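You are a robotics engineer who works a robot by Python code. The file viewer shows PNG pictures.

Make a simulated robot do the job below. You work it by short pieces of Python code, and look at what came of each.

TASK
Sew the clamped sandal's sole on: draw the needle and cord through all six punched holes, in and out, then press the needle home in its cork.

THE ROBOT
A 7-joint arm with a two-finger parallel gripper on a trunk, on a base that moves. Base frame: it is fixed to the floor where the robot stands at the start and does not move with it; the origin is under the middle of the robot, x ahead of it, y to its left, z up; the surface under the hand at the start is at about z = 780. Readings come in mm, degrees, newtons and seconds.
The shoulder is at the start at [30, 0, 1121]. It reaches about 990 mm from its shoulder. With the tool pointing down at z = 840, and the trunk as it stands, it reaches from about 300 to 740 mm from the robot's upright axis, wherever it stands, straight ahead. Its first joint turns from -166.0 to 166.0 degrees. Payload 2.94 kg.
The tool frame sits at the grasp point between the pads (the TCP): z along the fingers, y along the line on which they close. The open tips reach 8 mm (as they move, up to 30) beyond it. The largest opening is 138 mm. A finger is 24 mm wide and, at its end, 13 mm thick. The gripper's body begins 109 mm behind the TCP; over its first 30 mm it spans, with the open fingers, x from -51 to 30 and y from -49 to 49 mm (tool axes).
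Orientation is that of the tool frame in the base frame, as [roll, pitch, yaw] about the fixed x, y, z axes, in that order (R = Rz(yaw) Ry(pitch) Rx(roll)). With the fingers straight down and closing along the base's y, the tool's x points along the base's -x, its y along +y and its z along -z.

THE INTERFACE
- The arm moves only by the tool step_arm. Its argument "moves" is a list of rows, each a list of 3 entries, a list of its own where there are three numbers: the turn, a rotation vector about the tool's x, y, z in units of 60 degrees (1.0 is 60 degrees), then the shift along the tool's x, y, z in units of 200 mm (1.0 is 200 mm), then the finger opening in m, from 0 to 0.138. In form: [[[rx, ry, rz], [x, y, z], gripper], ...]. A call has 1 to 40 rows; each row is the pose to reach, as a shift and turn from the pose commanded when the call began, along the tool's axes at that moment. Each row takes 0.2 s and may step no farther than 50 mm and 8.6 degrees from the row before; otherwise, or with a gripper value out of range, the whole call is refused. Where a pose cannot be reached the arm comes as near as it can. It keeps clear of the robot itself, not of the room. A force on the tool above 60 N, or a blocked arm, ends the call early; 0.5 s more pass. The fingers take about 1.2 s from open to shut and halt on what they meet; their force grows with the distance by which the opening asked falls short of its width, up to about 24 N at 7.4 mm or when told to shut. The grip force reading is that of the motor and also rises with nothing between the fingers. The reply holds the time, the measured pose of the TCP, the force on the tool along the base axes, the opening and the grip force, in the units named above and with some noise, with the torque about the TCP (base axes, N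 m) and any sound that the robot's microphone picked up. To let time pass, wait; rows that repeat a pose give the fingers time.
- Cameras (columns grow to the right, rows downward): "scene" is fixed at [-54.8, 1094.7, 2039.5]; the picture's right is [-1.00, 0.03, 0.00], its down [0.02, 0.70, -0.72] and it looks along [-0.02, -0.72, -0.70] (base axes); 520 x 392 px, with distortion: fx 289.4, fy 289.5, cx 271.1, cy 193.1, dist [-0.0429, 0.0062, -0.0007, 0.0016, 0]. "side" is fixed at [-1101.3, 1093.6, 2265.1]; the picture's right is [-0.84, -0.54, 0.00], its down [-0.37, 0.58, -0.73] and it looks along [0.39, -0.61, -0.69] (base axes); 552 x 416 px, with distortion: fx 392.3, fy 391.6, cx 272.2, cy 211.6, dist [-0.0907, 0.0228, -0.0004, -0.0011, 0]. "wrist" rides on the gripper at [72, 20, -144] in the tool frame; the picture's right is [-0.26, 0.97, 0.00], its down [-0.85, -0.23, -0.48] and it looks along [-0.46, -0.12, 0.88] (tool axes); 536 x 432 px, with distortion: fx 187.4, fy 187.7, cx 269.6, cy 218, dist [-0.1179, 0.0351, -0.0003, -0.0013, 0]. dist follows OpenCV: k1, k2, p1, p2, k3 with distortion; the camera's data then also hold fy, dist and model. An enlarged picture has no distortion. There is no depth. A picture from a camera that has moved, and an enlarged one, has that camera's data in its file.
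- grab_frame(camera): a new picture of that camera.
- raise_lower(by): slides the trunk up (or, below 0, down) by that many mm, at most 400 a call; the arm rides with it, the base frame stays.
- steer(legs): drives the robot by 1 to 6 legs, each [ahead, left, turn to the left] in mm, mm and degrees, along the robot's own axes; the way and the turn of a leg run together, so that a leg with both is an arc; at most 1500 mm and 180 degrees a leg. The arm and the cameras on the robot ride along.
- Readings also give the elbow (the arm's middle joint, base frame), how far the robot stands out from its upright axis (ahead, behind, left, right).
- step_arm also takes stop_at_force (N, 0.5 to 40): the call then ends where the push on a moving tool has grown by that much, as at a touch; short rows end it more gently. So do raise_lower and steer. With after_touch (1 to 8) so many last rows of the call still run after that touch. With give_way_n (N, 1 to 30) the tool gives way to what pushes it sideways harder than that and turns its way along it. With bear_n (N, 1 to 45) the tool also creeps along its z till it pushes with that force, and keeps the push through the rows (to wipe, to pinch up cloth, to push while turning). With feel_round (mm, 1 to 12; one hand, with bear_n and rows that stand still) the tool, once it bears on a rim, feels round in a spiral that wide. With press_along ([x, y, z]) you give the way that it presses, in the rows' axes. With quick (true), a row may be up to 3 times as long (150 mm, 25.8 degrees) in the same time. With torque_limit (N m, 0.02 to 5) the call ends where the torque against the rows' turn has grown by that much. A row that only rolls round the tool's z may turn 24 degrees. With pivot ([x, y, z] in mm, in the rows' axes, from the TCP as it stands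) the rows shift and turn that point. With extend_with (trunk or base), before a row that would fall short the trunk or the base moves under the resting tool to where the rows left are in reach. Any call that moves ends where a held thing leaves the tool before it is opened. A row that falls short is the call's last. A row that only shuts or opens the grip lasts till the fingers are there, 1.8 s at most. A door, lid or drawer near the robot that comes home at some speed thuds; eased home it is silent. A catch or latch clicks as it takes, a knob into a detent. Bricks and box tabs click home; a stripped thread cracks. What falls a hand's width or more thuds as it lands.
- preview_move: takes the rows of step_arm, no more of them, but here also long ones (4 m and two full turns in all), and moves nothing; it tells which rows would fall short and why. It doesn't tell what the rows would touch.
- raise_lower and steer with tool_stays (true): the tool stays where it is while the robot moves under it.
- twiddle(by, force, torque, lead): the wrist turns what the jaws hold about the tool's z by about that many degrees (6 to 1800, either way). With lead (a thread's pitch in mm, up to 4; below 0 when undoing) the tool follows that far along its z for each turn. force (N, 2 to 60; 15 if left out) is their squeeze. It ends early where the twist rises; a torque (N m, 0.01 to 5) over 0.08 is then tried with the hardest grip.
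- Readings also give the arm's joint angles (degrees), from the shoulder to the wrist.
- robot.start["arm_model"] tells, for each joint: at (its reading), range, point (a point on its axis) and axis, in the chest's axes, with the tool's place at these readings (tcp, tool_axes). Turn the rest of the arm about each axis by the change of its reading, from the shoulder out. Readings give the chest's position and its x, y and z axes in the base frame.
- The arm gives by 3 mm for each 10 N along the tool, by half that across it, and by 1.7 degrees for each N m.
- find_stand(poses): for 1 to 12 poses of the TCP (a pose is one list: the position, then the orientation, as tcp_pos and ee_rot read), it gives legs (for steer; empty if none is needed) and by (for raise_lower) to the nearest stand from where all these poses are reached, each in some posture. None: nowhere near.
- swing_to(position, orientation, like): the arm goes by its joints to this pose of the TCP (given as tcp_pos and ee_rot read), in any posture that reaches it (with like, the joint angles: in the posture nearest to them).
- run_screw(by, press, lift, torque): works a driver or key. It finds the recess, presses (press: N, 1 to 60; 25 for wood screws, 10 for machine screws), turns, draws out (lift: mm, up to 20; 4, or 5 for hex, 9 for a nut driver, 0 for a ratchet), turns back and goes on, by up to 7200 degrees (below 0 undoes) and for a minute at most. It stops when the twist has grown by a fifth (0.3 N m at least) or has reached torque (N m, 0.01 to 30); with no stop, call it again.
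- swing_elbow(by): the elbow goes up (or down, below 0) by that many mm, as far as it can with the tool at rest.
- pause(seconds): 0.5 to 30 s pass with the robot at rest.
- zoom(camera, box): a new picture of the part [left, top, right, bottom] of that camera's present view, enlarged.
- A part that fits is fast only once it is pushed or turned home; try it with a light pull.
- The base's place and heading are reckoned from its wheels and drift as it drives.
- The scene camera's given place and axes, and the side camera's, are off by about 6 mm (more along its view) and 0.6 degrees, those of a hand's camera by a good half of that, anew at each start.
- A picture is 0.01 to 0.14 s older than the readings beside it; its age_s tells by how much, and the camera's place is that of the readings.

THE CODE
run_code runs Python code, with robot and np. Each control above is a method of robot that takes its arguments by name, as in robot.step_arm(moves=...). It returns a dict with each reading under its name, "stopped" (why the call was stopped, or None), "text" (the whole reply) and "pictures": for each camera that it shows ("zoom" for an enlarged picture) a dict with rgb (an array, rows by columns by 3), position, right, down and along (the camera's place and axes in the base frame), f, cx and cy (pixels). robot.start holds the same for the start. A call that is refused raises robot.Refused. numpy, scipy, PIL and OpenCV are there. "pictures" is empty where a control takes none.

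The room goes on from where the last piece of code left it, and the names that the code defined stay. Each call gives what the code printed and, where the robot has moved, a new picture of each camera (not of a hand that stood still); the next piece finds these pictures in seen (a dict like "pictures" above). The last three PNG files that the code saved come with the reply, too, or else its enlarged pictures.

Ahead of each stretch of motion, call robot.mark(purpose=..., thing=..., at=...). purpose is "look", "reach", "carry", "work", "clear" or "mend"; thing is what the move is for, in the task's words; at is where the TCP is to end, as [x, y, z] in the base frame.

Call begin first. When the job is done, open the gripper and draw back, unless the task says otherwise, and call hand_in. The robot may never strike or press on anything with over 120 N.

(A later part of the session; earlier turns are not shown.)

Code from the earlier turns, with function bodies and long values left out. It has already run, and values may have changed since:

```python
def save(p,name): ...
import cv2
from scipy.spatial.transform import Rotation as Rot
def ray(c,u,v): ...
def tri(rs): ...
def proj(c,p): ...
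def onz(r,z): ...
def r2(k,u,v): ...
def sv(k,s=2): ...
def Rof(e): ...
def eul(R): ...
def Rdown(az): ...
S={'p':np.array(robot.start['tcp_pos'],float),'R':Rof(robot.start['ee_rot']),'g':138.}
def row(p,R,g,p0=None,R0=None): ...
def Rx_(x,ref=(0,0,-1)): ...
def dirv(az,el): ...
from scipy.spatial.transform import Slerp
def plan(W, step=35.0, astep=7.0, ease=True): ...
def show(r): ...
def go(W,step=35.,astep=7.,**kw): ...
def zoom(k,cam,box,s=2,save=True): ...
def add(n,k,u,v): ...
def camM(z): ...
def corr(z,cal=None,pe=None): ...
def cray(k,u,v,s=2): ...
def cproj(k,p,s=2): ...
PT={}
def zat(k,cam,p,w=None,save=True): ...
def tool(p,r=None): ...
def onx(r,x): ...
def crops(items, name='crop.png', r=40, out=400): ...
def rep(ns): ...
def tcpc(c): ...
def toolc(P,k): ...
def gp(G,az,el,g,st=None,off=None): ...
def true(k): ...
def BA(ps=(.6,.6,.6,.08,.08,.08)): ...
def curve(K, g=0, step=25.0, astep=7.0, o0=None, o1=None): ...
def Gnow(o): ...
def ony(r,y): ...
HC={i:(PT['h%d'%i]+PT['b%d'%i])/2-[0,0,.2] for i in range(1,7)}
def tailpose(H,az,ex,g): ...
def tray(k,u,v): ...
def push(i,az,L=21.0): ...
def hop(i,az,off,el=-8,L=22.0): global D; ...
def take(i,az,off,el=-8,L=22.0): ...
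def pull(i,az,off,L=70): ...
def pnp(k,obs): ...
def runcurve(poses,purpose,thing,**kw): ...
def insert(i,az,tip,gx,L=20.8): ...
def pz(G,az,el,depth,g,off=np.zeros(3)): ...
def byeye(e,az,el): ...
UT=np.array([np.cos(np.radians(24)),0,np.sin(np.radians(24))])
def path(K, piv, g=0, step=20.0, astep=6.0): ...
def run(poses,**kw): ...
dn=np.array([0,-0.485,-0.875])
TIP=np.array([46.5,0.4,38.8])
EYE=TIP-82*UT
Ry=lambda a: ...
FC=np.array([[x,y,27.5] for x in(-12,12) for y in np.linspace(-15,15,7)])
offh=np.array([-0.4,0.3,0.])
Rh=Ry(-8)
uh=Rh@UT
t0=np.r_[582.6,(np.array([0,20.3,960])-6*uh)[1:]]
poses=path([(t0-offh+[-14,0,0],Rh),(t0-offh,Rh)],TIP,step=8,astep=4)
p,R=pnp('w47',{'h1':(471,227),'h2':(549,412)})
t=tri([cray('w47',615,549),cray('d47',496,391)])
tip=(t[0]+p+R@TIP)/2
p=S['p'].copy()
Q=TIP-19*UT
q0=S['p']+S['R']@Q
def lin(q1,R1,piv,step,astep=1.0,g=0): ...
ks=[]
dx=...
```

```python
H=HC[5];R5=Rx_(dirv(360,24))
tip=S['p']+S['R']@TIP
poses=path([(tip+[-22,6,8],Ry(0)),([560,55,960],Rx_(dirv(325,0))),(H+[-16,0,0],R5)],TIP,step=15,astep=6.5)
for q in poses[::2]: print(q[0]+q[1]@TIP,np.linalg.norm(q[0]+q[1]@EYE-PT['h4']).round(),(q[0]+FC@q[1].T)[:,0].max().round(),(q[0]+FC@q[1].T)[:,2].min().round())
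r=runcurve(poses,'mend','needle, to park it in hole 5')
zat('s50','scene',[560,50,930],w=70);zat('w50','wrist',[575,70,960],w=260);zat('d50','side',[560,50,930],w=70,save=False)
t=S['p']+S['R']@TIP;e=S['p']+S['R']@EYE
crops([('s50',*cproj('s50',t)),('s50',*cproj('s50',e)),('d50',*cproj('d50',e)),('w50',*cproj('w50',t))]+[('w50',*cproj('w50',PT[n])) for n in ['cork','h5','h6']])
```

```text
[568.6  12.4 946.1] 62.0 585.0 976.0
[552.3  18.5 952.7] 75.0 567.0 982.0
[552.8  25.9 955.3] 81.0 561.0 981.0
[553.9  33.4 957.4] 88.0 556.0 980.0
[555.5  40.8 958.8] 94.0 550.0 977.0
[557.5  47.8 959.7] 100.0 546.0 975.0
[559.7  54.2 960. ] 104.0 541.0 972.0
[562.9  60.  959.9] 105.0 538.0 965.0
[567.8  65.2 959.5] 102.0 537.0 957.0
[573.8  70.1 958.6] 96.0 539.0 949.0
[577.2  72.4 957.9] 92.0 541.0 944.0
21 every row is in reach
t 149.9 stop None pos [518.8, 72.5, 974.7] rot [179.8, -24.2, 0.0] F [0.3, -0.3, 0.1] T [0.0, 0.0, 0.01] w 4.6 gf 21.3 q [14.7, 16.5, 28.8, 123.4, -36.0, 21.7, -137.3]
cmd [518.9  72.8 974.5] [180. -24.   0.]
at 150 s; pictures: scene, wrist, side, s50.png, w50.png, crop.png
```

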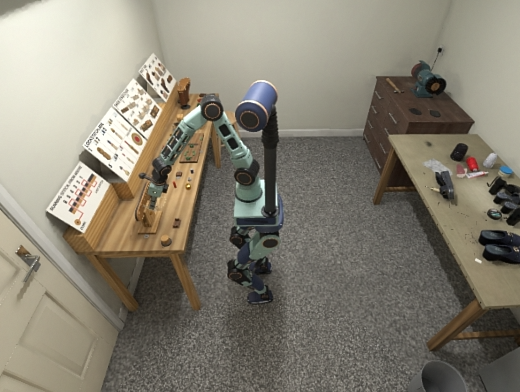

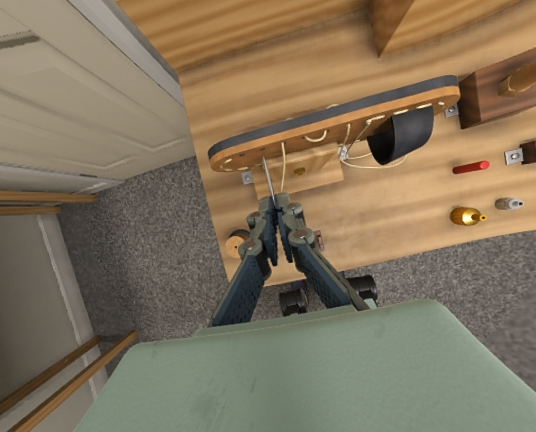

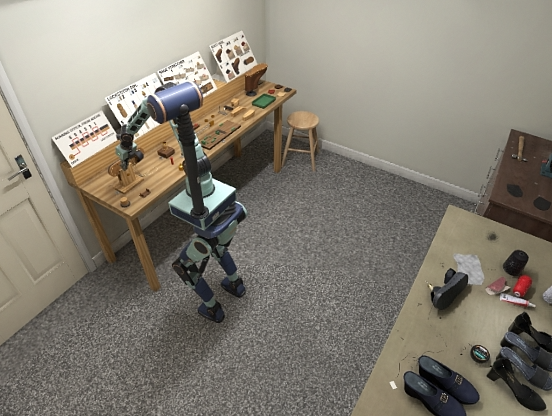

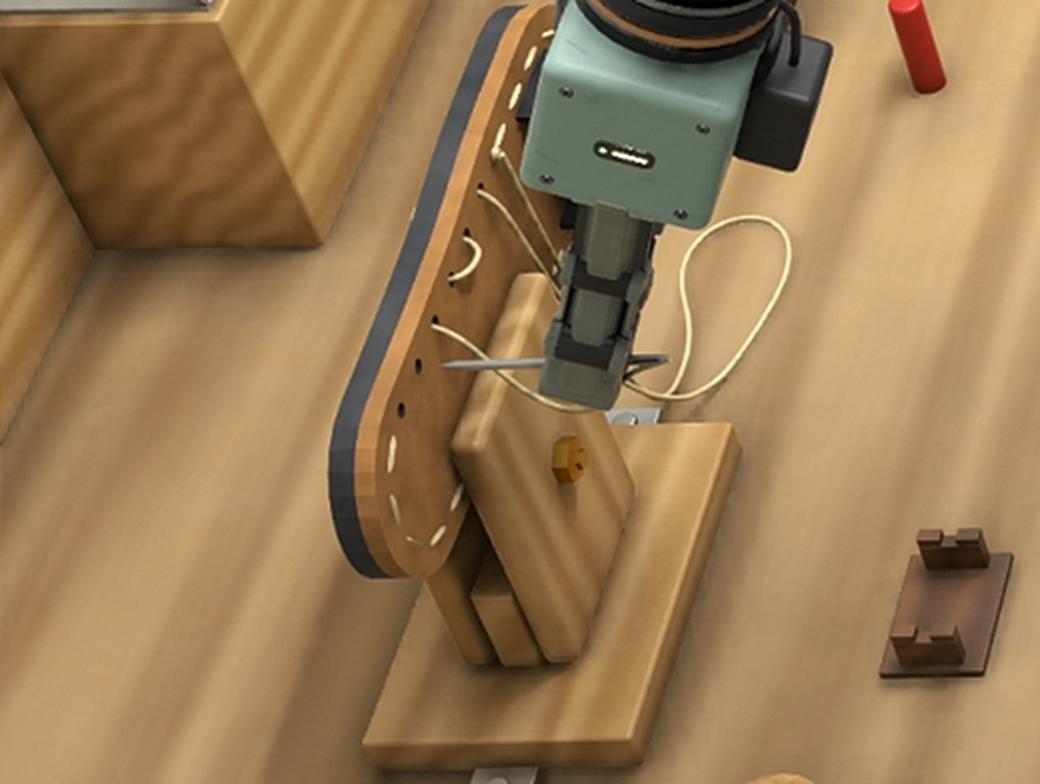

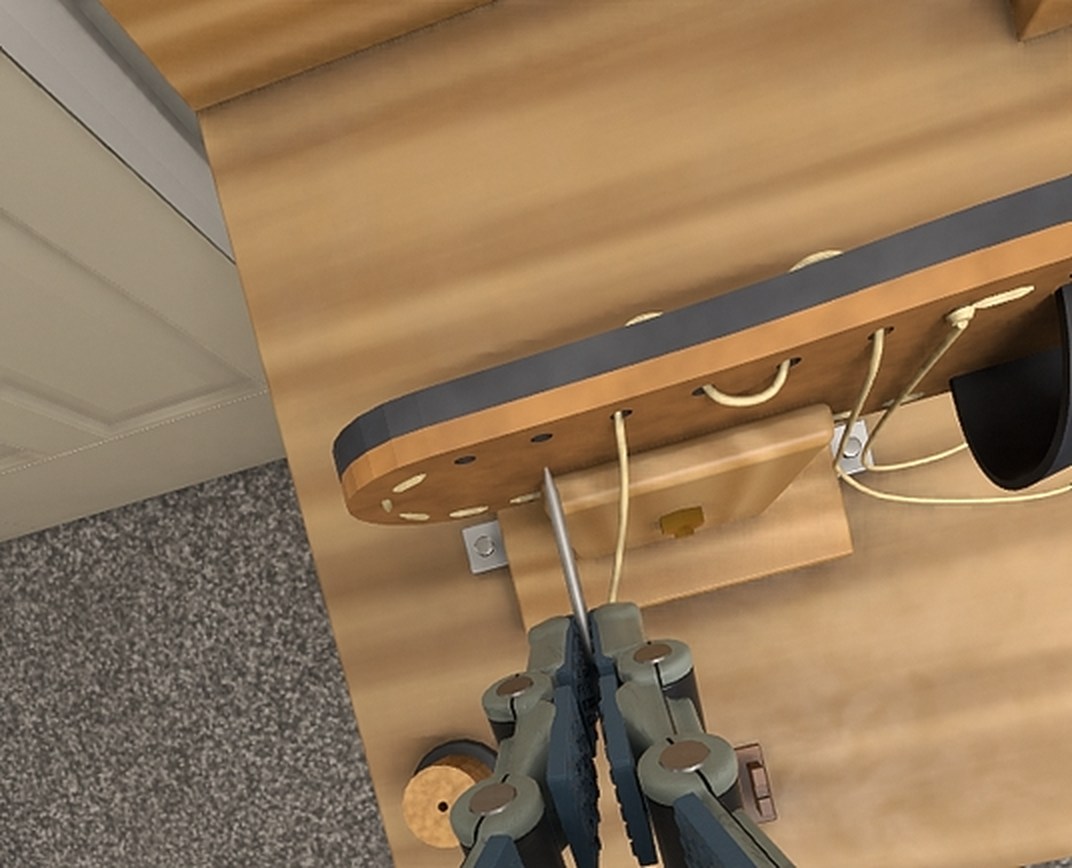

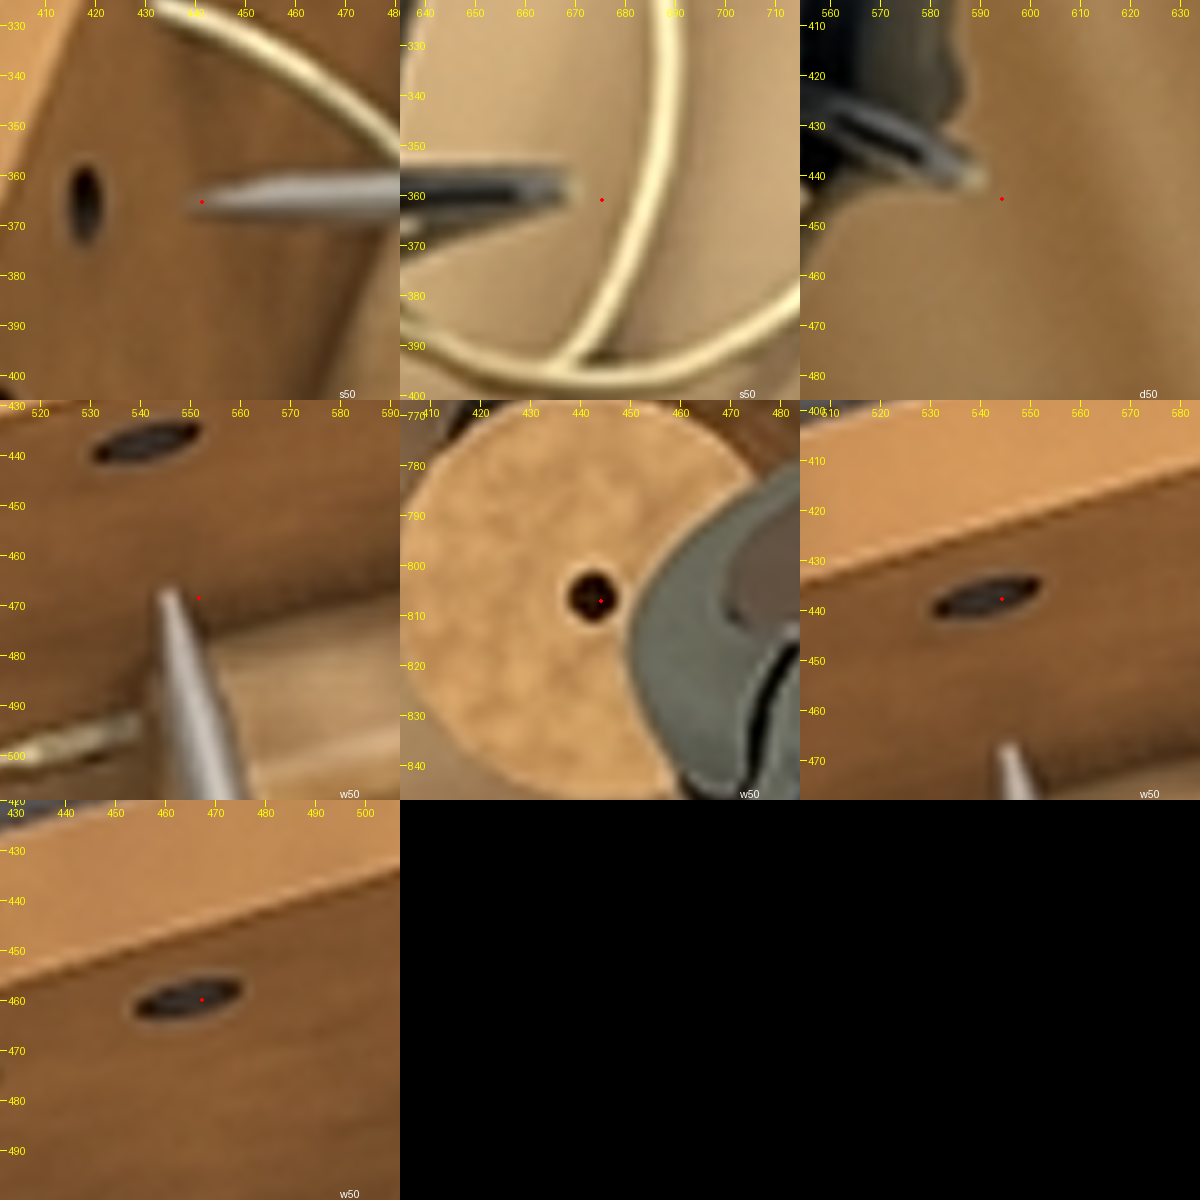

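```python
p,R=pnp('w50',{'cork':(442.5,806),'h5':(541,437.3),'h6':(464.5,459.8),'boltL':(485,546)})
t=tri([cray('w50',545.5,466.5),cray('s50',439.5,365.5)]);e=tri([cray('s50',669.5,358.5),cray('d50',589,441)]);print(t,e,(t[0]-p)@R)
print('stitch',tri([cray('w50',757,400),cray('s50',475,260)]),[onz(cray('w50',*uv),959.3) for uv in [(715,396),(735,403),(757,400),(775,388),(784,372)]])
c=np.r_[0,(H-t[0])[1:]];p=S['p']+c;d0=585.1-t[0][0];x=np.array([1.,0,0]);print(c,d0)
robot.mark(purpose='mend',thing='needle, to park it in hole 5',at=(p+(d0+34)*x).tolist())
r=go([(p+(d0-3)*x,None,0,4.5),(p+(d0+7)*x,None,0,2.5),(p+(d0+34)*x,None,0,4.5)],stop_at_force=8)
zat('s51','scene',[560,50,930],w=70);zat('w51','wrist',[585,50,960],w=200)
```

```text
res [ 0.3  0.7  0.6  0.1  0.3 -0.2 -1.3 -0.3] true-cmd [0.2 0.4 0.7] [179.9 -24.3   0.1]
(array([577.5,  73.1, 958.6]), [0.10482637481499589, 0.10482637481534253]) (array([496.5,  73.1, 959.7]), [0.16430928254232002, 0.1643092825420892]) [46.5  0.1 39.1]
stitch (array([580.6,  18.4, 956.2]), [0.6022982802684792, 0.6022982802683161]) [array([582.9,  28.4, 959.3]), array([579.9,  24.2, 959.3]), array([579.2,  18.9, 959.3]), array([580.8,  14.2, 959.3]), array([583.9,  11.3, 959.3])]
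[ 0.  -0.7 -0.7] 7.566697033897299
t 152.8 stop None pos [561.0, 72.7, 974.4] rot [179.8, -24.1, -0.1] F [-0.8, 1.0, -0.1] T [0.0, 0.02, 0.02] w 4.6 gf 22.1 q [14.3, 22.3, 28.4, 115.4, -36.7, 24.9, -138.9]
cmd [560.5  72.1 973.8] [180. -24.   0.]
at 153 s; pictures: scene, wrist, side, s51.png, w51.png
```

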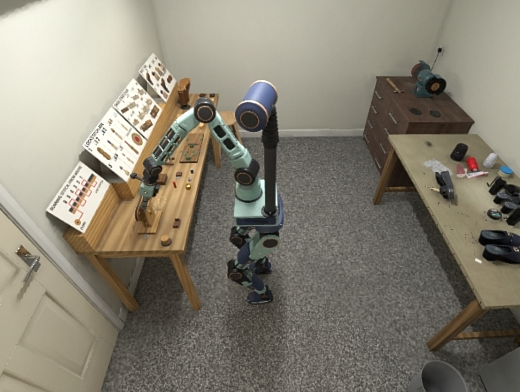

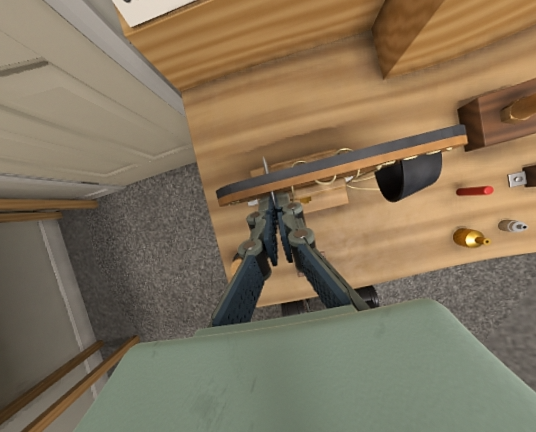

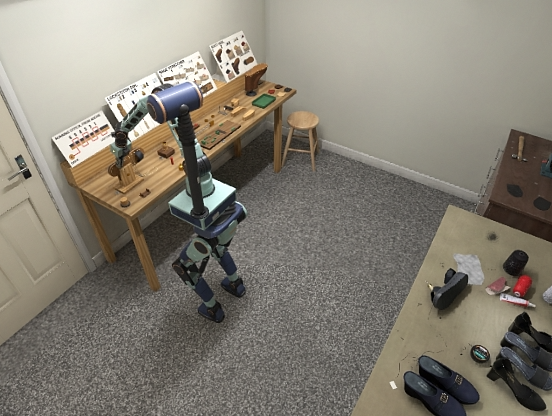

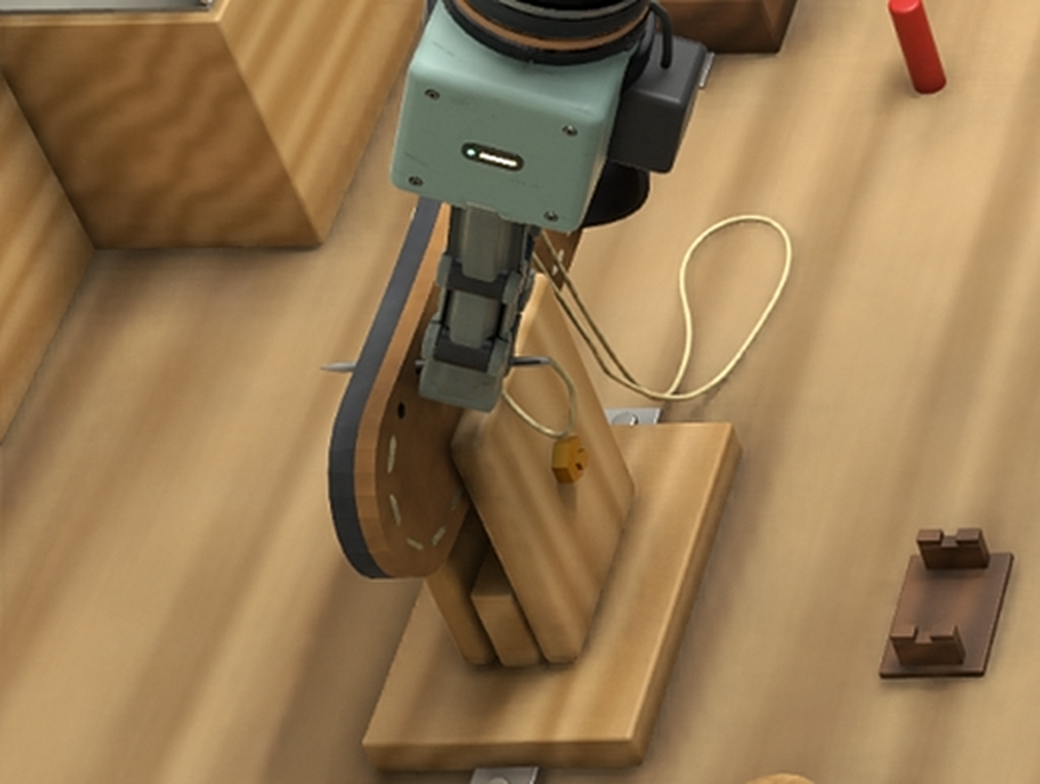

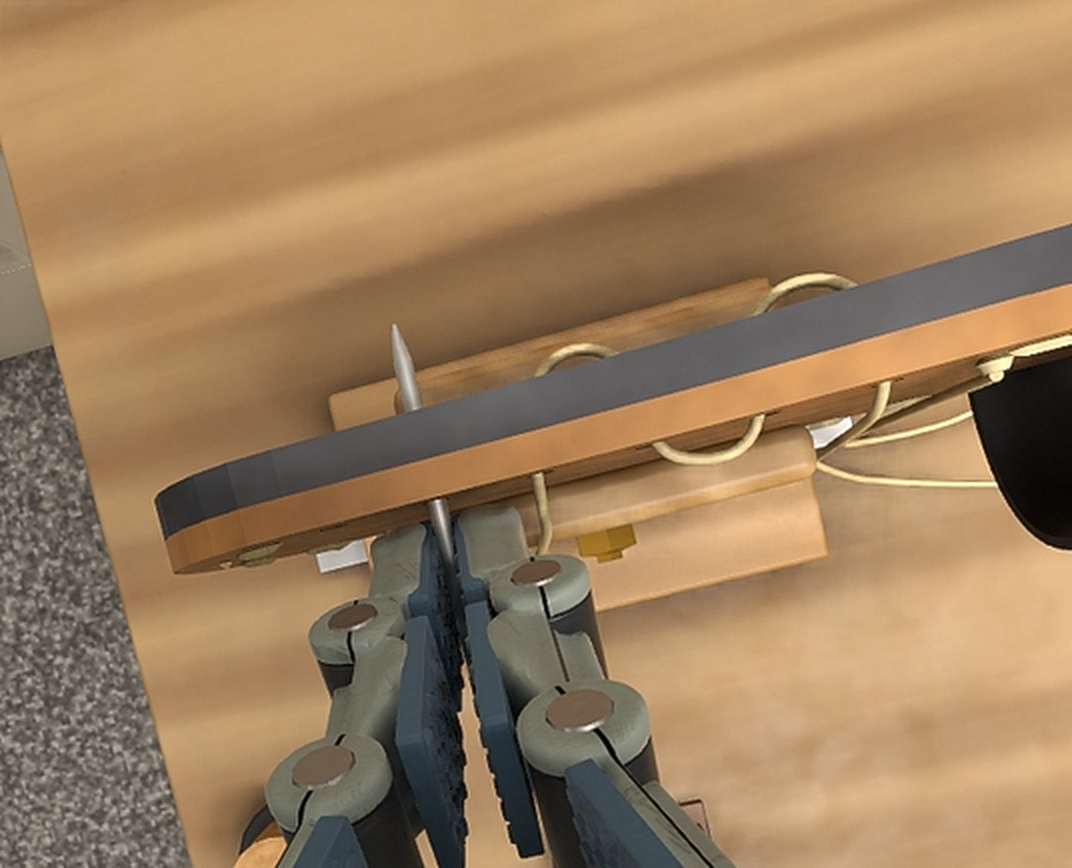

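```python
FT=np.array([0,0.3,27.5])
Rp=np.c_[[0,-1,0],np.cross([1,0,0],[0,-1,0]),[1,0,0]].astype(float);print(Rp)
f0=S['p']+S['R']@FT;print(f0)
Rm=Slerp([0,1],Rot.from_matrix([S['R'],Rp]))
poses=path([(f0+[-12,0,32],S['R']),([555,45,995],Rm(0.5).as_matrix()),([550,20,965],Rm(0.95).as_matrix()),([566,19.5,958.5],Rp)],FT,g=12,step=15,astep=6)
print(len(poses),robot.preview_move(moves=[row(*q) for q in poses])['text'])
AM=robot.start['arm_model']
def fk(q,chest=np.array([1,0.6,1122.2])):
    Rr=np.eye(3);t=np.zeros(3);pts=[];axs=[]
    for a,pt,ax,qq in zip(AM['at'],AM['point'],AM['axis'],q):
        pt=np.array(pt);ax=np.array(ax)/np.linalg.norm(ax);pts.append(Rr@pt+t+chest);axs.append(Rr@ax)
        Ri=cv2.Rodrigues(ax*np.radians(qq-a))[0];t=Rr@(pt-Ri@pt)+t;Rr=Rr@Ri
    return Rr@np.array(AM['tcp'])+t+chest,Rr@np.array(AM['tool_axes']).T,np.array(pts),np.array(axs)
RG=np.array(AM['range'])
def follow(poses,q):
    q=np.array(q,float);out=[]
    for p,R,_ in poses:
        for it in range(30):
            pp,RR,pts,axs=fk(q);e=np.r_[(p-pp)/300,Rot.from_matrix(R@RR.T).as_rotvec()]
            if np.linalg.norm(e)<1e-4:break
            J=np.r_[np.cross(axs,pp-pts).T/300,axs.T]
            q=np.clip(q+np.degrees(J.T@np.linalg.solve(J@J.T+1e-3*np.eye(6),e)),RG[:,0],RG[:,1])
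        out.append((q.copy(),np.linalg.norm(e)))
    return out
print(fk(S['r']['joint angles'])[0])
for (q,e),ps in zip(follow(poses,S['r']['joint angles']),poses): print(q,round(e,3),ps[0]+ps[1]@FT)
```

```text
[[ 0.  0.  1.]
 [-1.  0.  0.]
 [ 0. -1.  0.]]
[571.7  71.8 948.7]
23 would fall short: row 15, 16, 17, 18, 19, 20, 21, 22, 23 (row 15: joint 4 at its end (1 is at the shoulder); short by 6.0 mm and 6.0 degrees; another posture of the arm reaches the last pose; with extend_with the robot looks for a place from which the rows are in reach)
[561.5  72.6 974.8]
[  15.3   21.5   29.4  115.7  -35.6   25.4 -140. ] 0.0 [569.5  71.8 954.5]
[  16.8   19.8   31.   116.   -33.5   26.7 -141.9] 0.0 [565.   71.8 966.4]
[  18.5   18.    32.8  116.1  -31.2   28.  -143.9] 0.0 [560.3  71.8 979. ]
[  20.7   16.4   33.5  118.5  -28.7   24.1 -143.8] 0.0 [559.   71.5 982.9]
[  24.1   14.7   34.6  121.8  -25.2   18.  -144. ] 0.0 [558.2  70.2 985.7]
[  28.4   13.5   36.9  125.2  -21.    11.9 -145.2] 0.0 [557.5  68.  988.1]
[  34.6   13.1   41.1  128.5  -16.6    5.8 -147. ] 0.0 [557.1  65.  990.1]
[  42.3   13.6   47.3  131.6  -13.5   -0.3 -148. ] 0.0 [556.7  61.6 991.8]
[  49.2   14.9   52.6  134.7  -12.6   -6.5 -147.1] 0.0 [556.4  57.8 993.1]
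[  53.6   16.5   55.6  137.6  -12.6  -13.1 -145.3] 0.0 [556.   53.9 994. ]
[  56.1   18.6   56.6  140.4  -12.6  -20.  -143.7] 0.0 [555.7  50.2 994.6]
[  57.2   21.1   56.5  142.9  -12.2  -27.2 -142.7] 0.0 [555.3  46.7 995. ]
[  57.5   24.3   55.7  145.2  -11.6  -34.7 -142.3] 0.0 [554.7  43.6 994.8]
[  57.2   28.4   54.5  147.   -11.2  -42.6 -142.3] 0.011 [554.   40.2 993.5]
[  56.6   33.4   53.   147.   -11.3  -50.7 -142.5] 0.074 [553.3  36.5 991. ]
[  55.9   39.1   51.3  147.   -12.2  -59.  -142.9] 0.117 [552.5  32.7 987.6]
[  54.9   45.4   49.4  147.   -13.7  -67.2 -143.2] 0.138 [551.7  29.  983.5]
[  53.6   51.9   47.4  147.   -15.9  -75.2 -143.4] 0.135 [551.   25.7 978.8]
[  52.2   58.5   45.6  147.   -18.5  -82.8 -143.3] 0.111 [550.5  22.9 974. ]
[  50.6   64.9   44.1  147.   -21.2  -89.9 -143. ] 0.07 [550.1  20.9 969.1]
[  49.    70.8   43.1  147.   -23.8  -96.1 -142.4] 0.017 [550.4  19.9 964.3]
[  47.9   73.7   43.4  145.   -24.5  -97.9 -141.6] 0.0 [560.   19.6 960.5]
[  47.4   75.2   43.6  143.5  -24.7  -98.6 -141. ] 0.0 [566.   19.5 958.5]
at 153 s; pictures: scene, wrist, side
```

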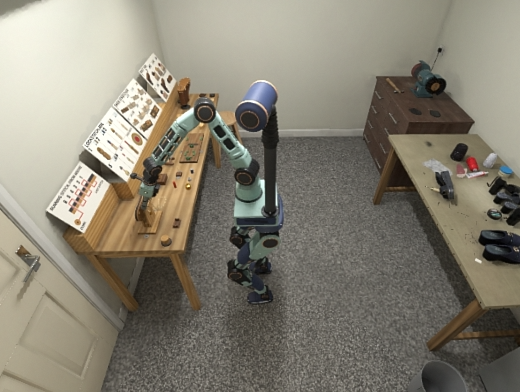

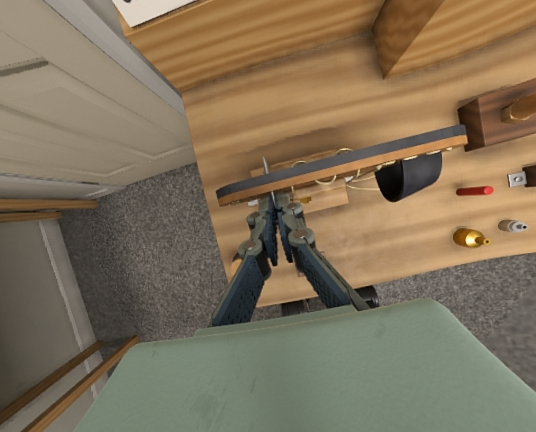

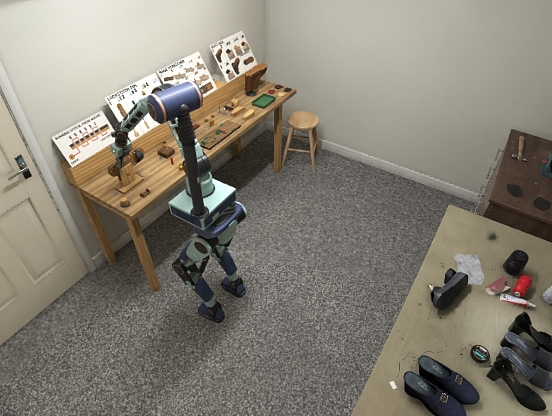

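```python
Rz=lambda a:Rot.from_euler('z',a,degrees=True).as_matrix()
Rpy=lambda yaw,pitch:Rz(yaw)@Rot.from_euler('y',pitch,degrees=True).as_matrix()@Rp
for sgn in (1,-1):
    poses=path([(f0+[-12,0,32],S['R']),([560,38,975],Rpy(30*sgn,42)),([560,19,960],Rpy(28*sgn,8)),([574,19.5,958.5],Rp)],FT,g=12,step=15,astep=6.5)
    print(len(poses),robot.preview_move(moves=[row(*q) for q in poses])['text'])
    for (q,e),ps in list(zip(follow(poses,S['r']['joint angles']),poses))[::2]: print(q,round(e,3),ps[0]+ps[1]@FT,fk(q)[2][3],fk(q)[2][5])
```

```text
25 every row is in reach
[  15.3   21.5   29.4  115.7  -35.6   25.4 -140.1] 0.0 [569.4  71.8 954.8] [ 189.3  -25.4 1446.3] [ 447.6   72.  1228.4]
[  18.6   17.9   32.9  116.1  -31.    28.1 -144. ] 0.0 [559.9  71.8 980. ] [ 167.6  -25.8 1456. ] [ 438.1   72.  1253.6]
[  25.    17.4   35.9  118.   -21.7   23.5 -145.4] 0.0 [559.7  70.3 980.5] [ 161.1  -38.  1457.4] [ 433.1   45.6 1250.8]
[  34.7   17.9   41.8  120.6  -10.4   18.1 -148.6] 0.0 [559.8  65.5 979.9] [ 155.1  -57.7 1456.8] [ 424.1   14.3 1242. ]
[  46.7   20.3   50.5  123.7   -0.    12.8 -151.9] 0.0 [559.8  58.5 979. ] [ 149.9  -87.3 1452.2] [ 411.6  -15.9 1228.4]
[  58.5   25.2   59.8  127.     6.9    7.1 -152.9] 0.0 [559.9  50.4 977.7] [ 144.3 -127.9 1440.7] [ 396.2  -42.6 1210.6]
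[  67.5   32.    66.8  130.4   10.7    0.5 -151.7] 0.0 [560.   42.4 976.1] [ 137.4 -174.5 1420.2] [ 378.8  -63.7 1189.7]
[  75.6   44.4   72.4  135.3    8.5  -10.1 -153.2] 0.0 [560.   35.  973.7] [ 126.9 -242.7 1372. ] [ 352.4  -83.2 1154.3]
[  82.7   65.7   72.2  139.4   -5.7  -21.1 -160.3] 0.0 [560.   25.7 966.8] [ 105.2 -325.1 1260.9] [ 320.9 -106.2 1089.8]
[  89.5   87.7   68.3  139.   -23.5  -22.8 -166.3] 0.0 [560.   19.4 960.6] [  66.1 -359.3 1123.7] [ 301.2 -119.3 1019.9]
[  87.9   97.2   63.5  142.5  -29.1  -39.6 -171.6] 0.0 [562.   19.  959.2] [  74.8 -353.2 1061.6] [279.8 -77.3 987.7]
[  76.7  100.9   59.2  143.7  -33.3  -65.9 -172. ] 0.0 [569.3  19.2 958.6] [ 140.3 -333.4 1037. ] [271.9 -14.6 968.4]
[  69.1  102.8   58.4  142.4  -34.5  -79.3 -172. ] 0.0 [574.   19.5 958.5] [ 182.  -313.3 1024.9] [274.5  19.5 958.7]
33 every row is in reach
[  15.3   21.5   29.3  115.7  -35.6   25.4 -140. ] 0.0 [569.5  71.8 954.4] [ 189.6  -25.3 1446.2] [ 447.7   72.  1228. ]
[  18.5   17.9   32.9  116.1  -31.1   28.1 -144. ] 0.0 [560.   71.8 979.7] [ 167.9  -25.8 1455.9] [ 438.2   72.  1253.3]
[  15.1   15.8   28.5  119.4  -32.7   22.9 -131.5] 0.0 [559.7  71.4 980.6] [ 157.6  -16.7 1460.5] [ 423.2   70.8 1247.2]
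[   7.7   13.7   20.4  122.9  -38.7   17.3 -112.3] 0.0 [559.7  69.9 980.5] [ 148.2   -3.2 1464.3] [ 406.5   72.1 1237.8]
[ -4.6  12.4   7.9 126.1 -51.1  12.8 -86.2] 0.0 [559.7  67.4 980.2] [ 140.8   14.2 1466.5] [ 391.4   76.2 1227.7]
[-20.5  12.3  -7.7 128.6 -71.5  10.6 -51.4] 0.0 [559.8  64.1 979.8] [ 135.3   34.6 1466.8] [ 378.4   83.2 1217.4]
[-29.   13.  -15.  130.4 -91.6  12.7 -17.1] 0.0 [559.8  60.1 979.2] [ 134.1   47.7 1465.6] [ 368.4   92.6 1207.2]
[-30.3  13.8 -14.  131.4 -99.3  17.7   4.4] 0.0 [559.9  55.6 978.5] [ 137.4   53.  1463.9] [ 361.6  103.9 1197.8]
[-31.1  15.1 -12.7 131.5 -99.6  22.9  18.8] 0.0 [559.9  50.8 977.7] [ 142.8   59.2 1461.1] [ 358.6  116.5 1189.5]
[-32.1  16.7 -11.7 130.8 -96.7  27.6  29.9] 0.0 [560.   45.7 976.7] [ 149.3   66.6 1457.5] [ 359.3  129.8 1182.6]
[-33.   18.4 -11.  129.2 -91.9  31.8  39.2] 0.0 [560.   40.5 975.6] [ 156.6   74.5 1453.2] [ 363.8  142.9 1177.4]
[ -36.6   21.9  -11.9  131.5 -101.6   39.2   58.3] 0.0 [560.   34.6 973.3] [ 168.    93.4 1443.7] [ 348.5  154.6 1148.2]
[ -39.7   30.9  -11.9  135.8 -115.9   54.8   79.6] 0.0 [560.   25.4 966.3] [ 199.8  131.4 1414.1] [ 318.8  158.2 1084.3]
[ -42.2   43.3  -12.3  135.9 -119.3   71.4   93. ] 0.0 [560.   19.2 960.4] [ 236.9  177.5 1361.1] [ 300.5  158.1 1015.8]
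[ -41.2   49.7  -16.2  140.5 -133.8   81.8  105.5] 0.0 [562.2  19.  959.2] [ 260.   188.2 1330. ] [279.2 113.1 987. ]
[ -37.5   56.7  -22.9  142.9 -151.6   94.   115.2] 0.0 [569.4  19.2 958.6] [ 291.4  183.8 1293.8] [271.9  52.2 968.2]
[ -35.2   60.9  -27.   142.3 -160.2  100.9  118.8] 0.0 [574.   19.5 958.5] [ 309.   177.9 1270.8] [274.5  19.5 958.7]
at 153 s; pictures: scene, wrist, side
```

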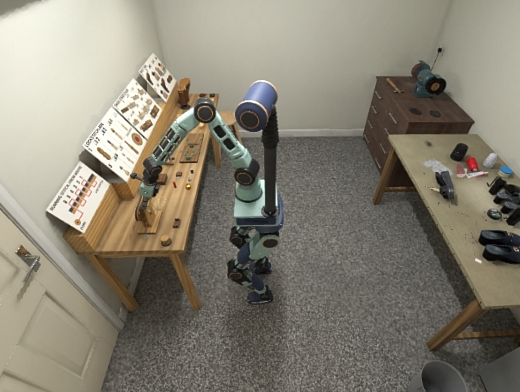

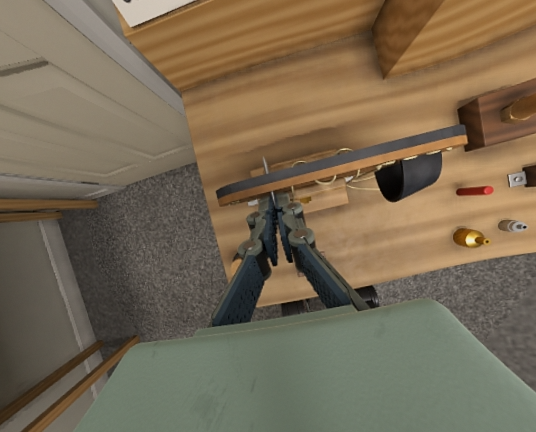

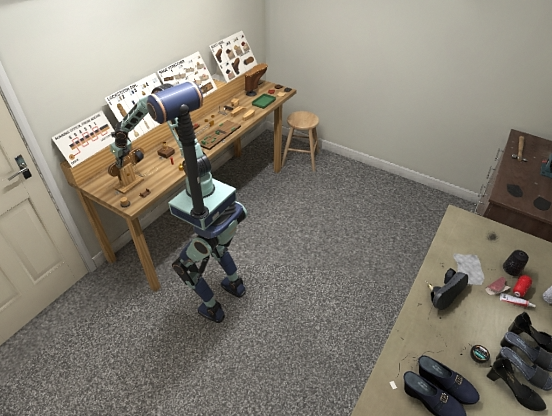

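```python
poses=[(S['p'].copy(),S['R'].copy(),12)]+path([(f0+[-12,0,32],S['R']),([563,38,975],Rpy(16,42)),([564,19,960],Rpy(22,10)),([574,19.5,958.5],Rp)],FT,g=12,step=15,astep=6.)
r=runcurve(poses,'mend','stitch between holes 2 and 3');print(r['elbow'],r['chest position'])
zat('s52','scene',[560,40,930],w=70);zat('w52','wrist',[582,20,960],w=130);zat('d52','side',[560,40,930],w=70)
```

```text
29 every row is in reach
t 159.3 stop None pos [546.2, 19.0, 957.5] rot [-90.0, -0.2, -90.1] F [0.2, 0.6, 0.1] T [0.0, 0.0, -0.05] w 12.0 gf 0.1 q [56.1, 84.3, 50.9, 142.3, -28.7, -91.5, -152.6]
cmd [546.5  19.5 958.8] [-90.   0. -90.]  
[254.1, -284.8, 1134.9] [1.0, 0.6, 1121.9]
at 159 s; pictures: scene, wrist, side, s52.png, w52.png, d52.png
```

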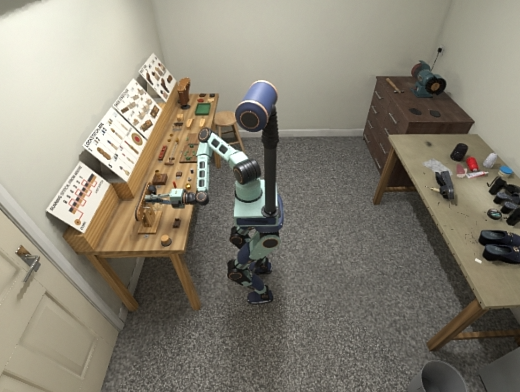

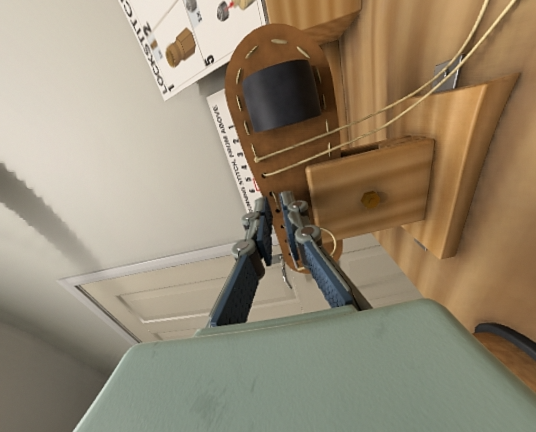

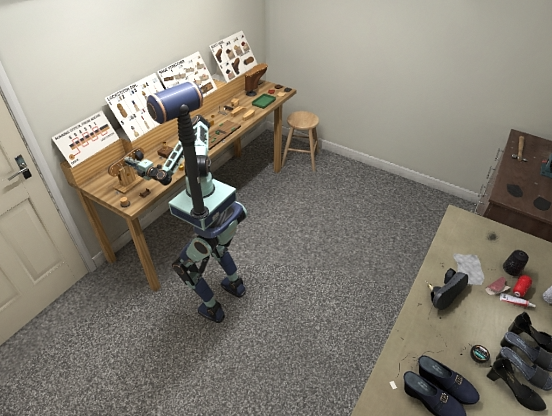

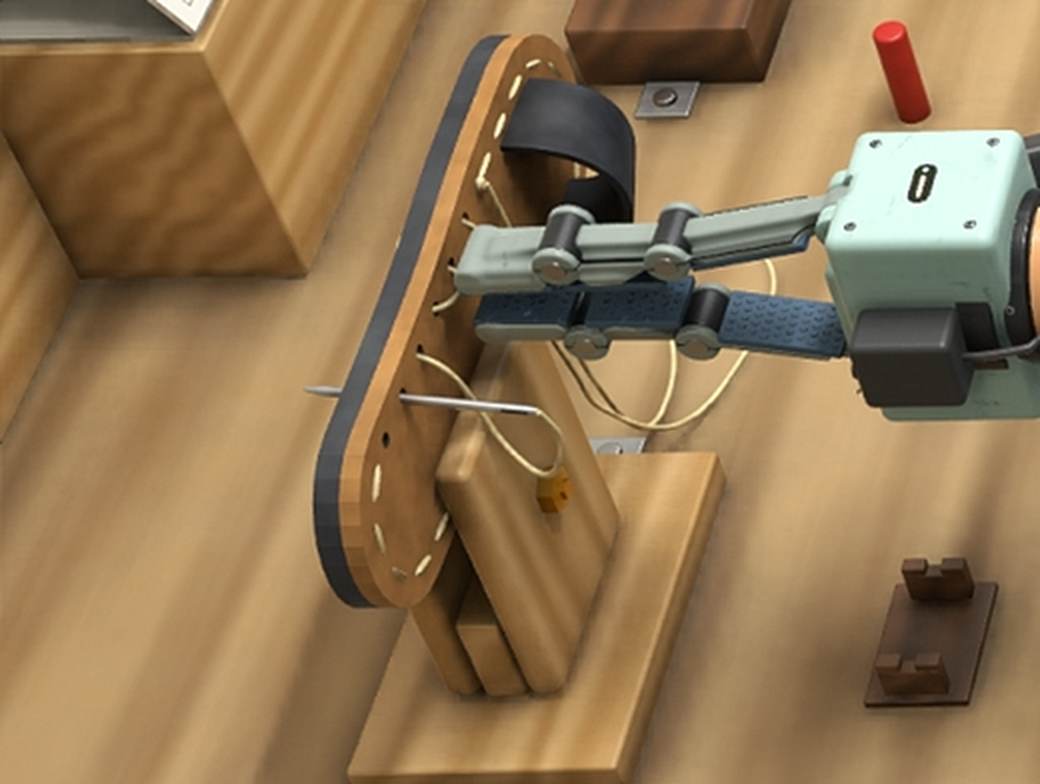

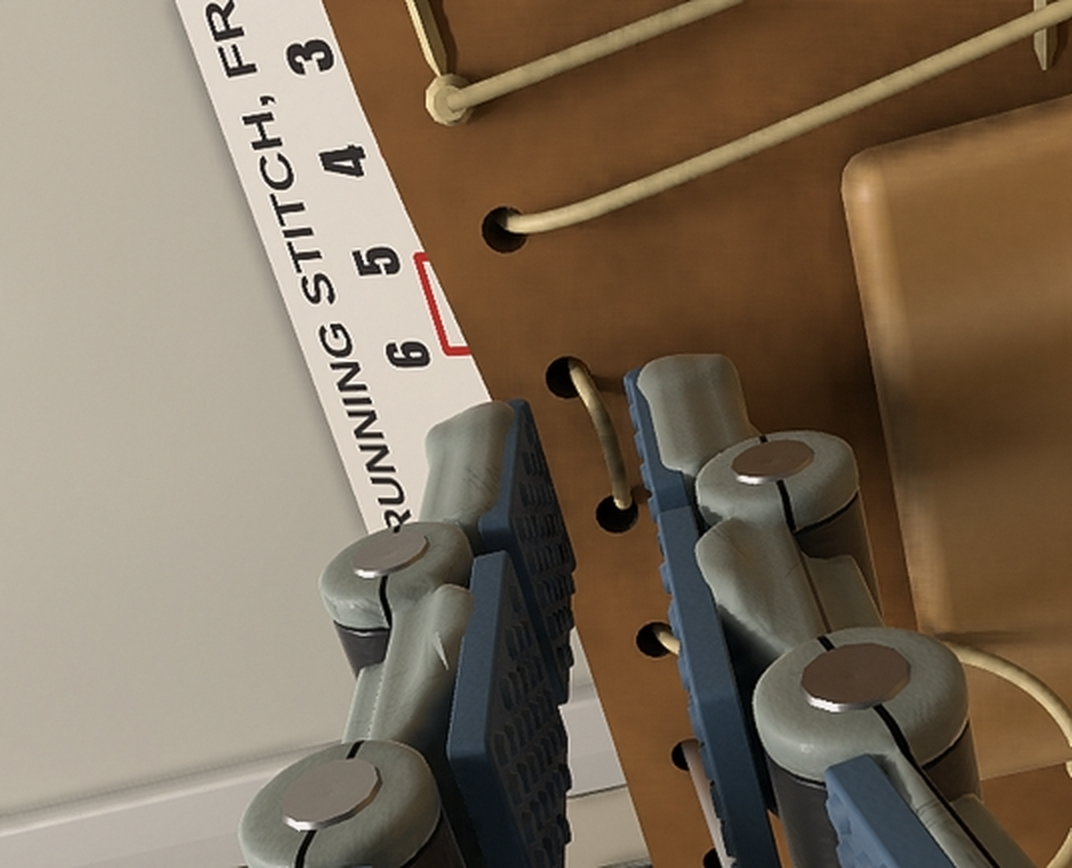

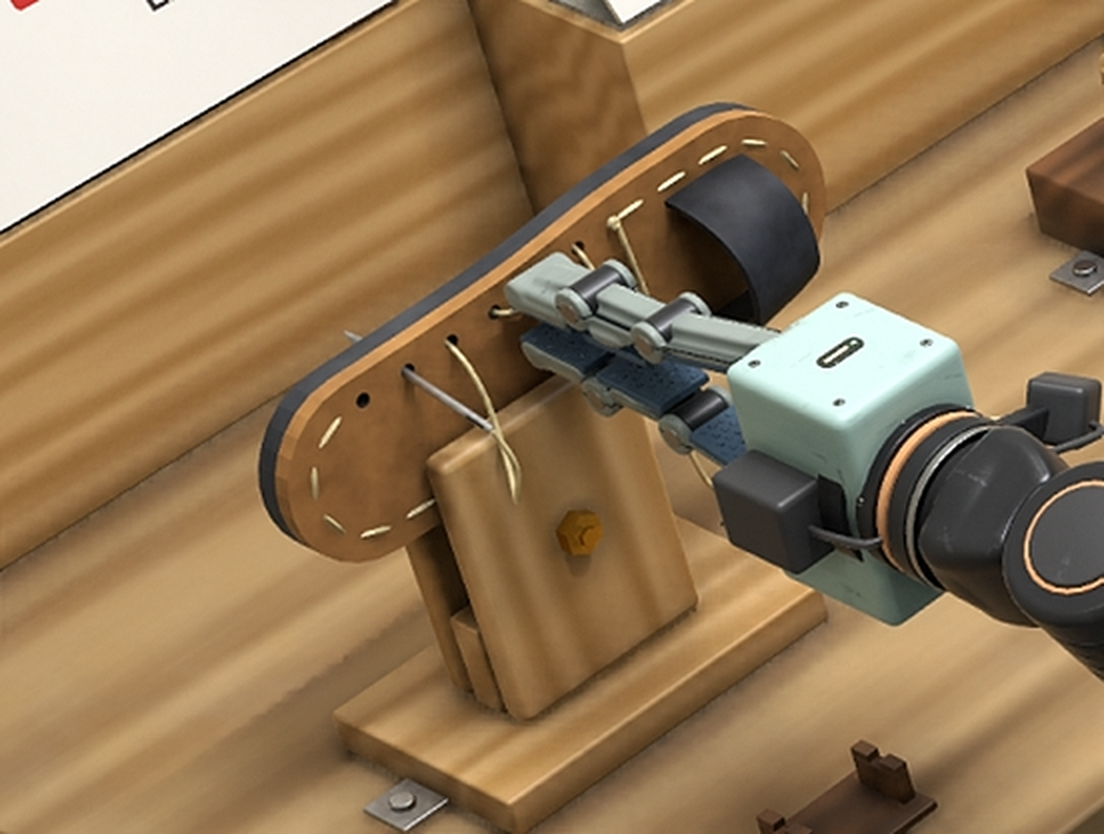

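```python
p,R=pnp('w52',{'h1':(505,229),'h2':(568,377),'h3':(617,513),'h4':(656,639)})
print(p+R@FT,[onx(cray('w52',*uv),x) for uv,x in [((590,395),581),((607,435),580),((620,480),582)]])
print('eye',tri([cray('s52',538,411),cray('d52',494,430)]))
dz=958.6-(p+R@FT)[2]
p=S['p'].copy()
robot.mark(purpose='mend',thing='stitch between holes 2 and 3',at=(p+[12,0,dz]).tolist())
r=go([(p+[8,0.5,dz],None,9,4),(p+[14.5,0.5,dz],None,9,0.6)],stop_at_force=2.5)
print(S['p']-p)
zat('s53','scene',[570,30,950],w=50);zat('w53','wrist',[582,20,960],w=100)
```

```text
res [-1.   0.4 -0.2 -0.7  0.4  0.   0.6  0.3] true-cmd [ 0.3 -1.4  0.5] [-90.   -0.2 -90.2]
[574.3  18.  959. ] [array([581. ,  11.6, 958.3]), array([580. ,  17.1, 957.5]), array([582. ,  24.7, 957.5])]
eye (array([539.3,  74.7, 951.1]), [0.12418671193835913, 0.12418671193837875])
t 161.6 stop stopped in row 9: the force on the tool changed by as much as was asked; the commanded pose now lies on the row's line, as far along as the tool got pos [556.5, 18.1, 959.5] rot [-90.0, -0.2, -90.1] F [-0.3, 0.1, 0.6] T [0.02, 0.01, -0.01] w 9.3 gf 0.1 q [55.9, 84.2, 52.2, 140.9, -27.5, -90.0, -152.6]
cmd [556.5  20.  958.4] [-90.   0. -90.]  
[10.   0.5 -0.4]
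at 162 s; pictures: scene, wrist, side, s53.png, w53.png
```

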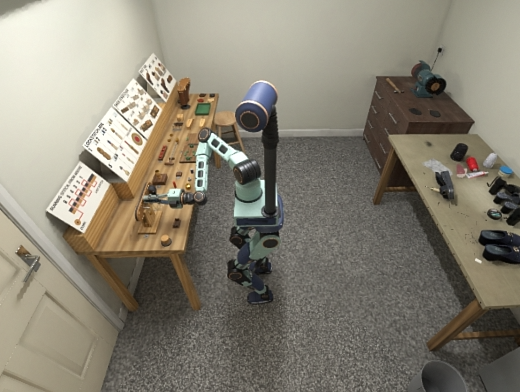

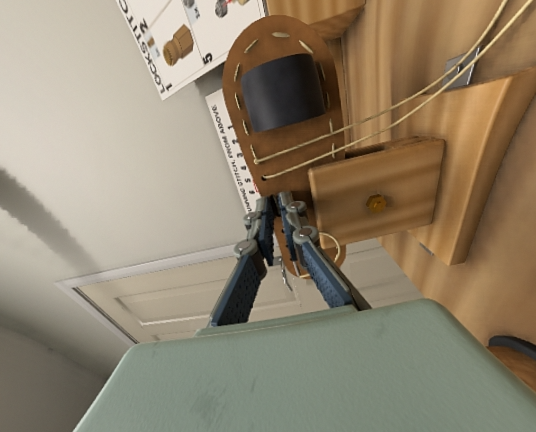

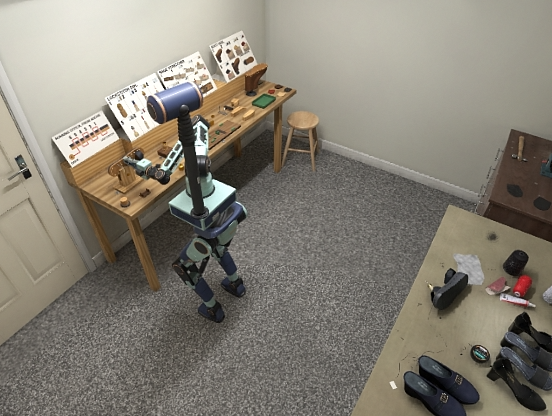

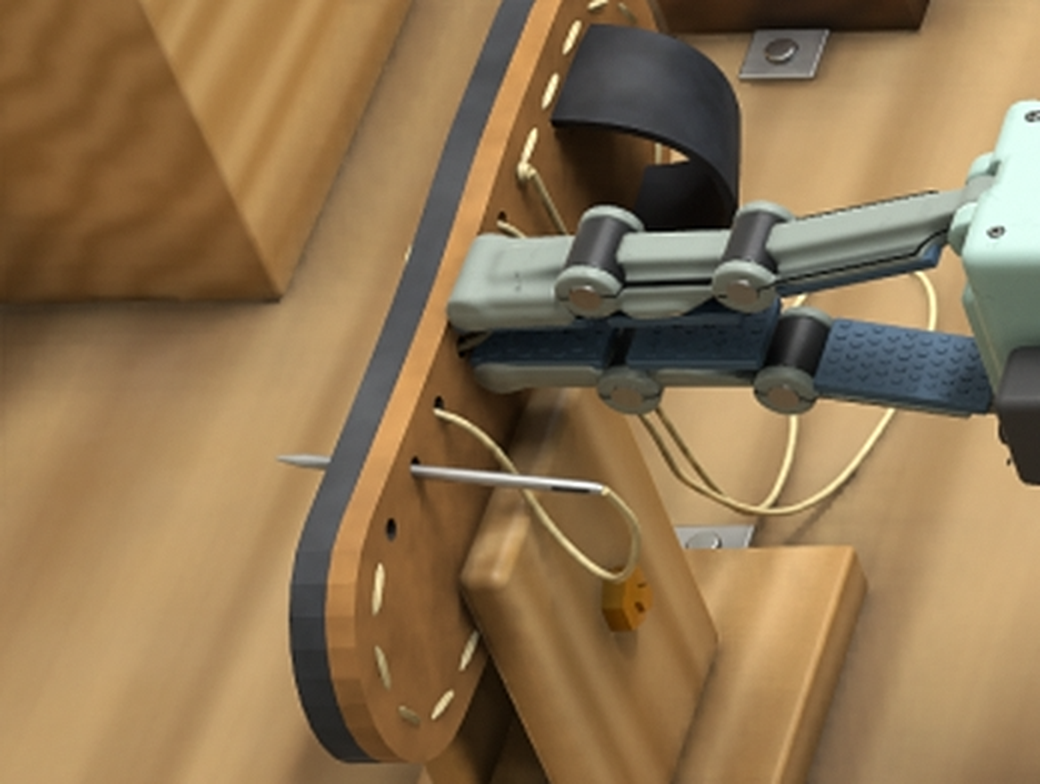

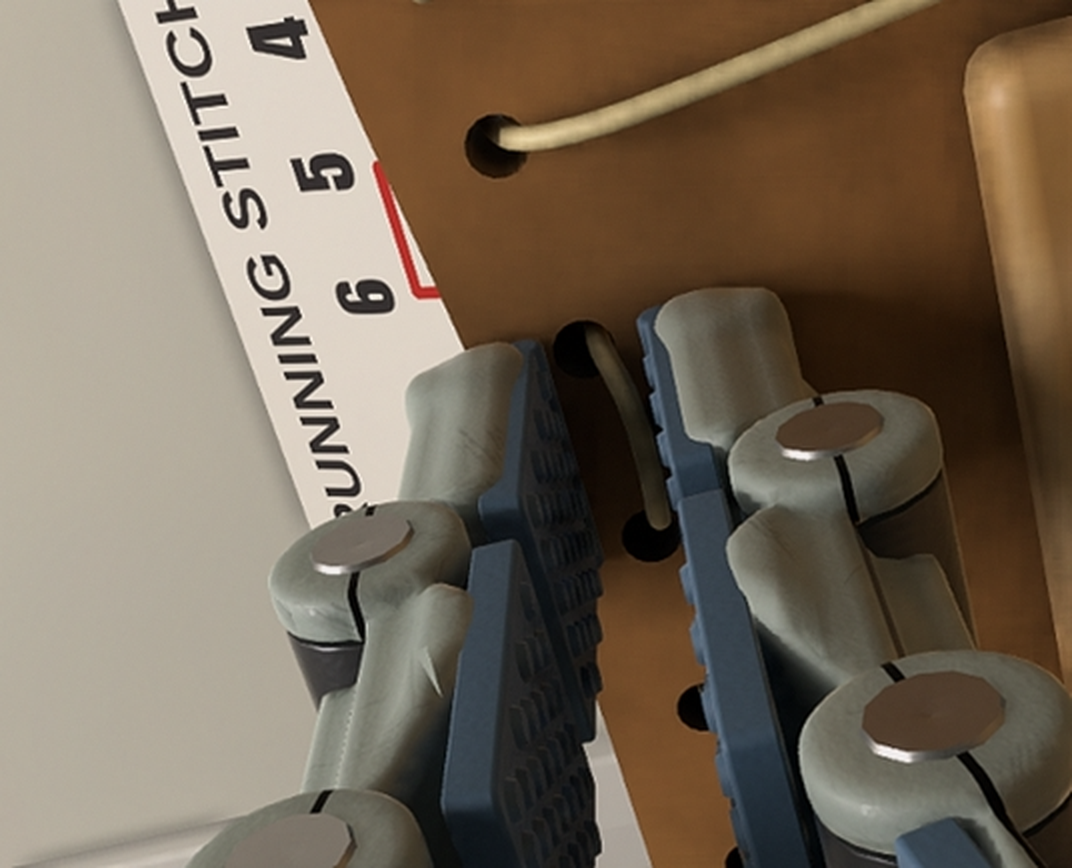

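```python
r=go([(S['p'],None,0)])
p=S['p'].copy()
robot.mark(purpose='mend',thing='slack cord at the stitch between holes 2 and 3',at=(p+[-70,0,0]).tolist())
r=go([(p+[-12,0,0],None,0,1.2)],stop_at_force=15)
zat('s54','scene',[570,30,950],w=50);zat('w54','wrist',[582,20,960],w=100)
```

```text
t 162.4 stop None pos [556.5, 18.2, 959.6] rot [-90.0, -0.2, -90.1] F [-0.5, 0.3, 0.1] T [-0.01, 0.03, 0.01] w 0.4 gf 24.4 q [55.9, 84.2, 52.2, 140.9, -27.5, -90.0, -152.6]
cmd [556.5  20.  958.4] [-90.   0. -90.]  [-0.24, 0.03, -0.03]
t 164.9 stop None pos [544.9, 19.3, 959.1] rot [-90.0, -0.2, -90.2] F [1.1, -0.6, 0.6] T [0.02, -0.01, 0.01] w 0.4 gf 24.2 q [56.1, 84.2, 51.1, 142.7, -28.5, -91.8, -152.8]
cmd [544.5  20.  958.4] [-90.   0. -90.]
at 165 s; pictures: scene, wrist, side, s54.png, w54.png
```

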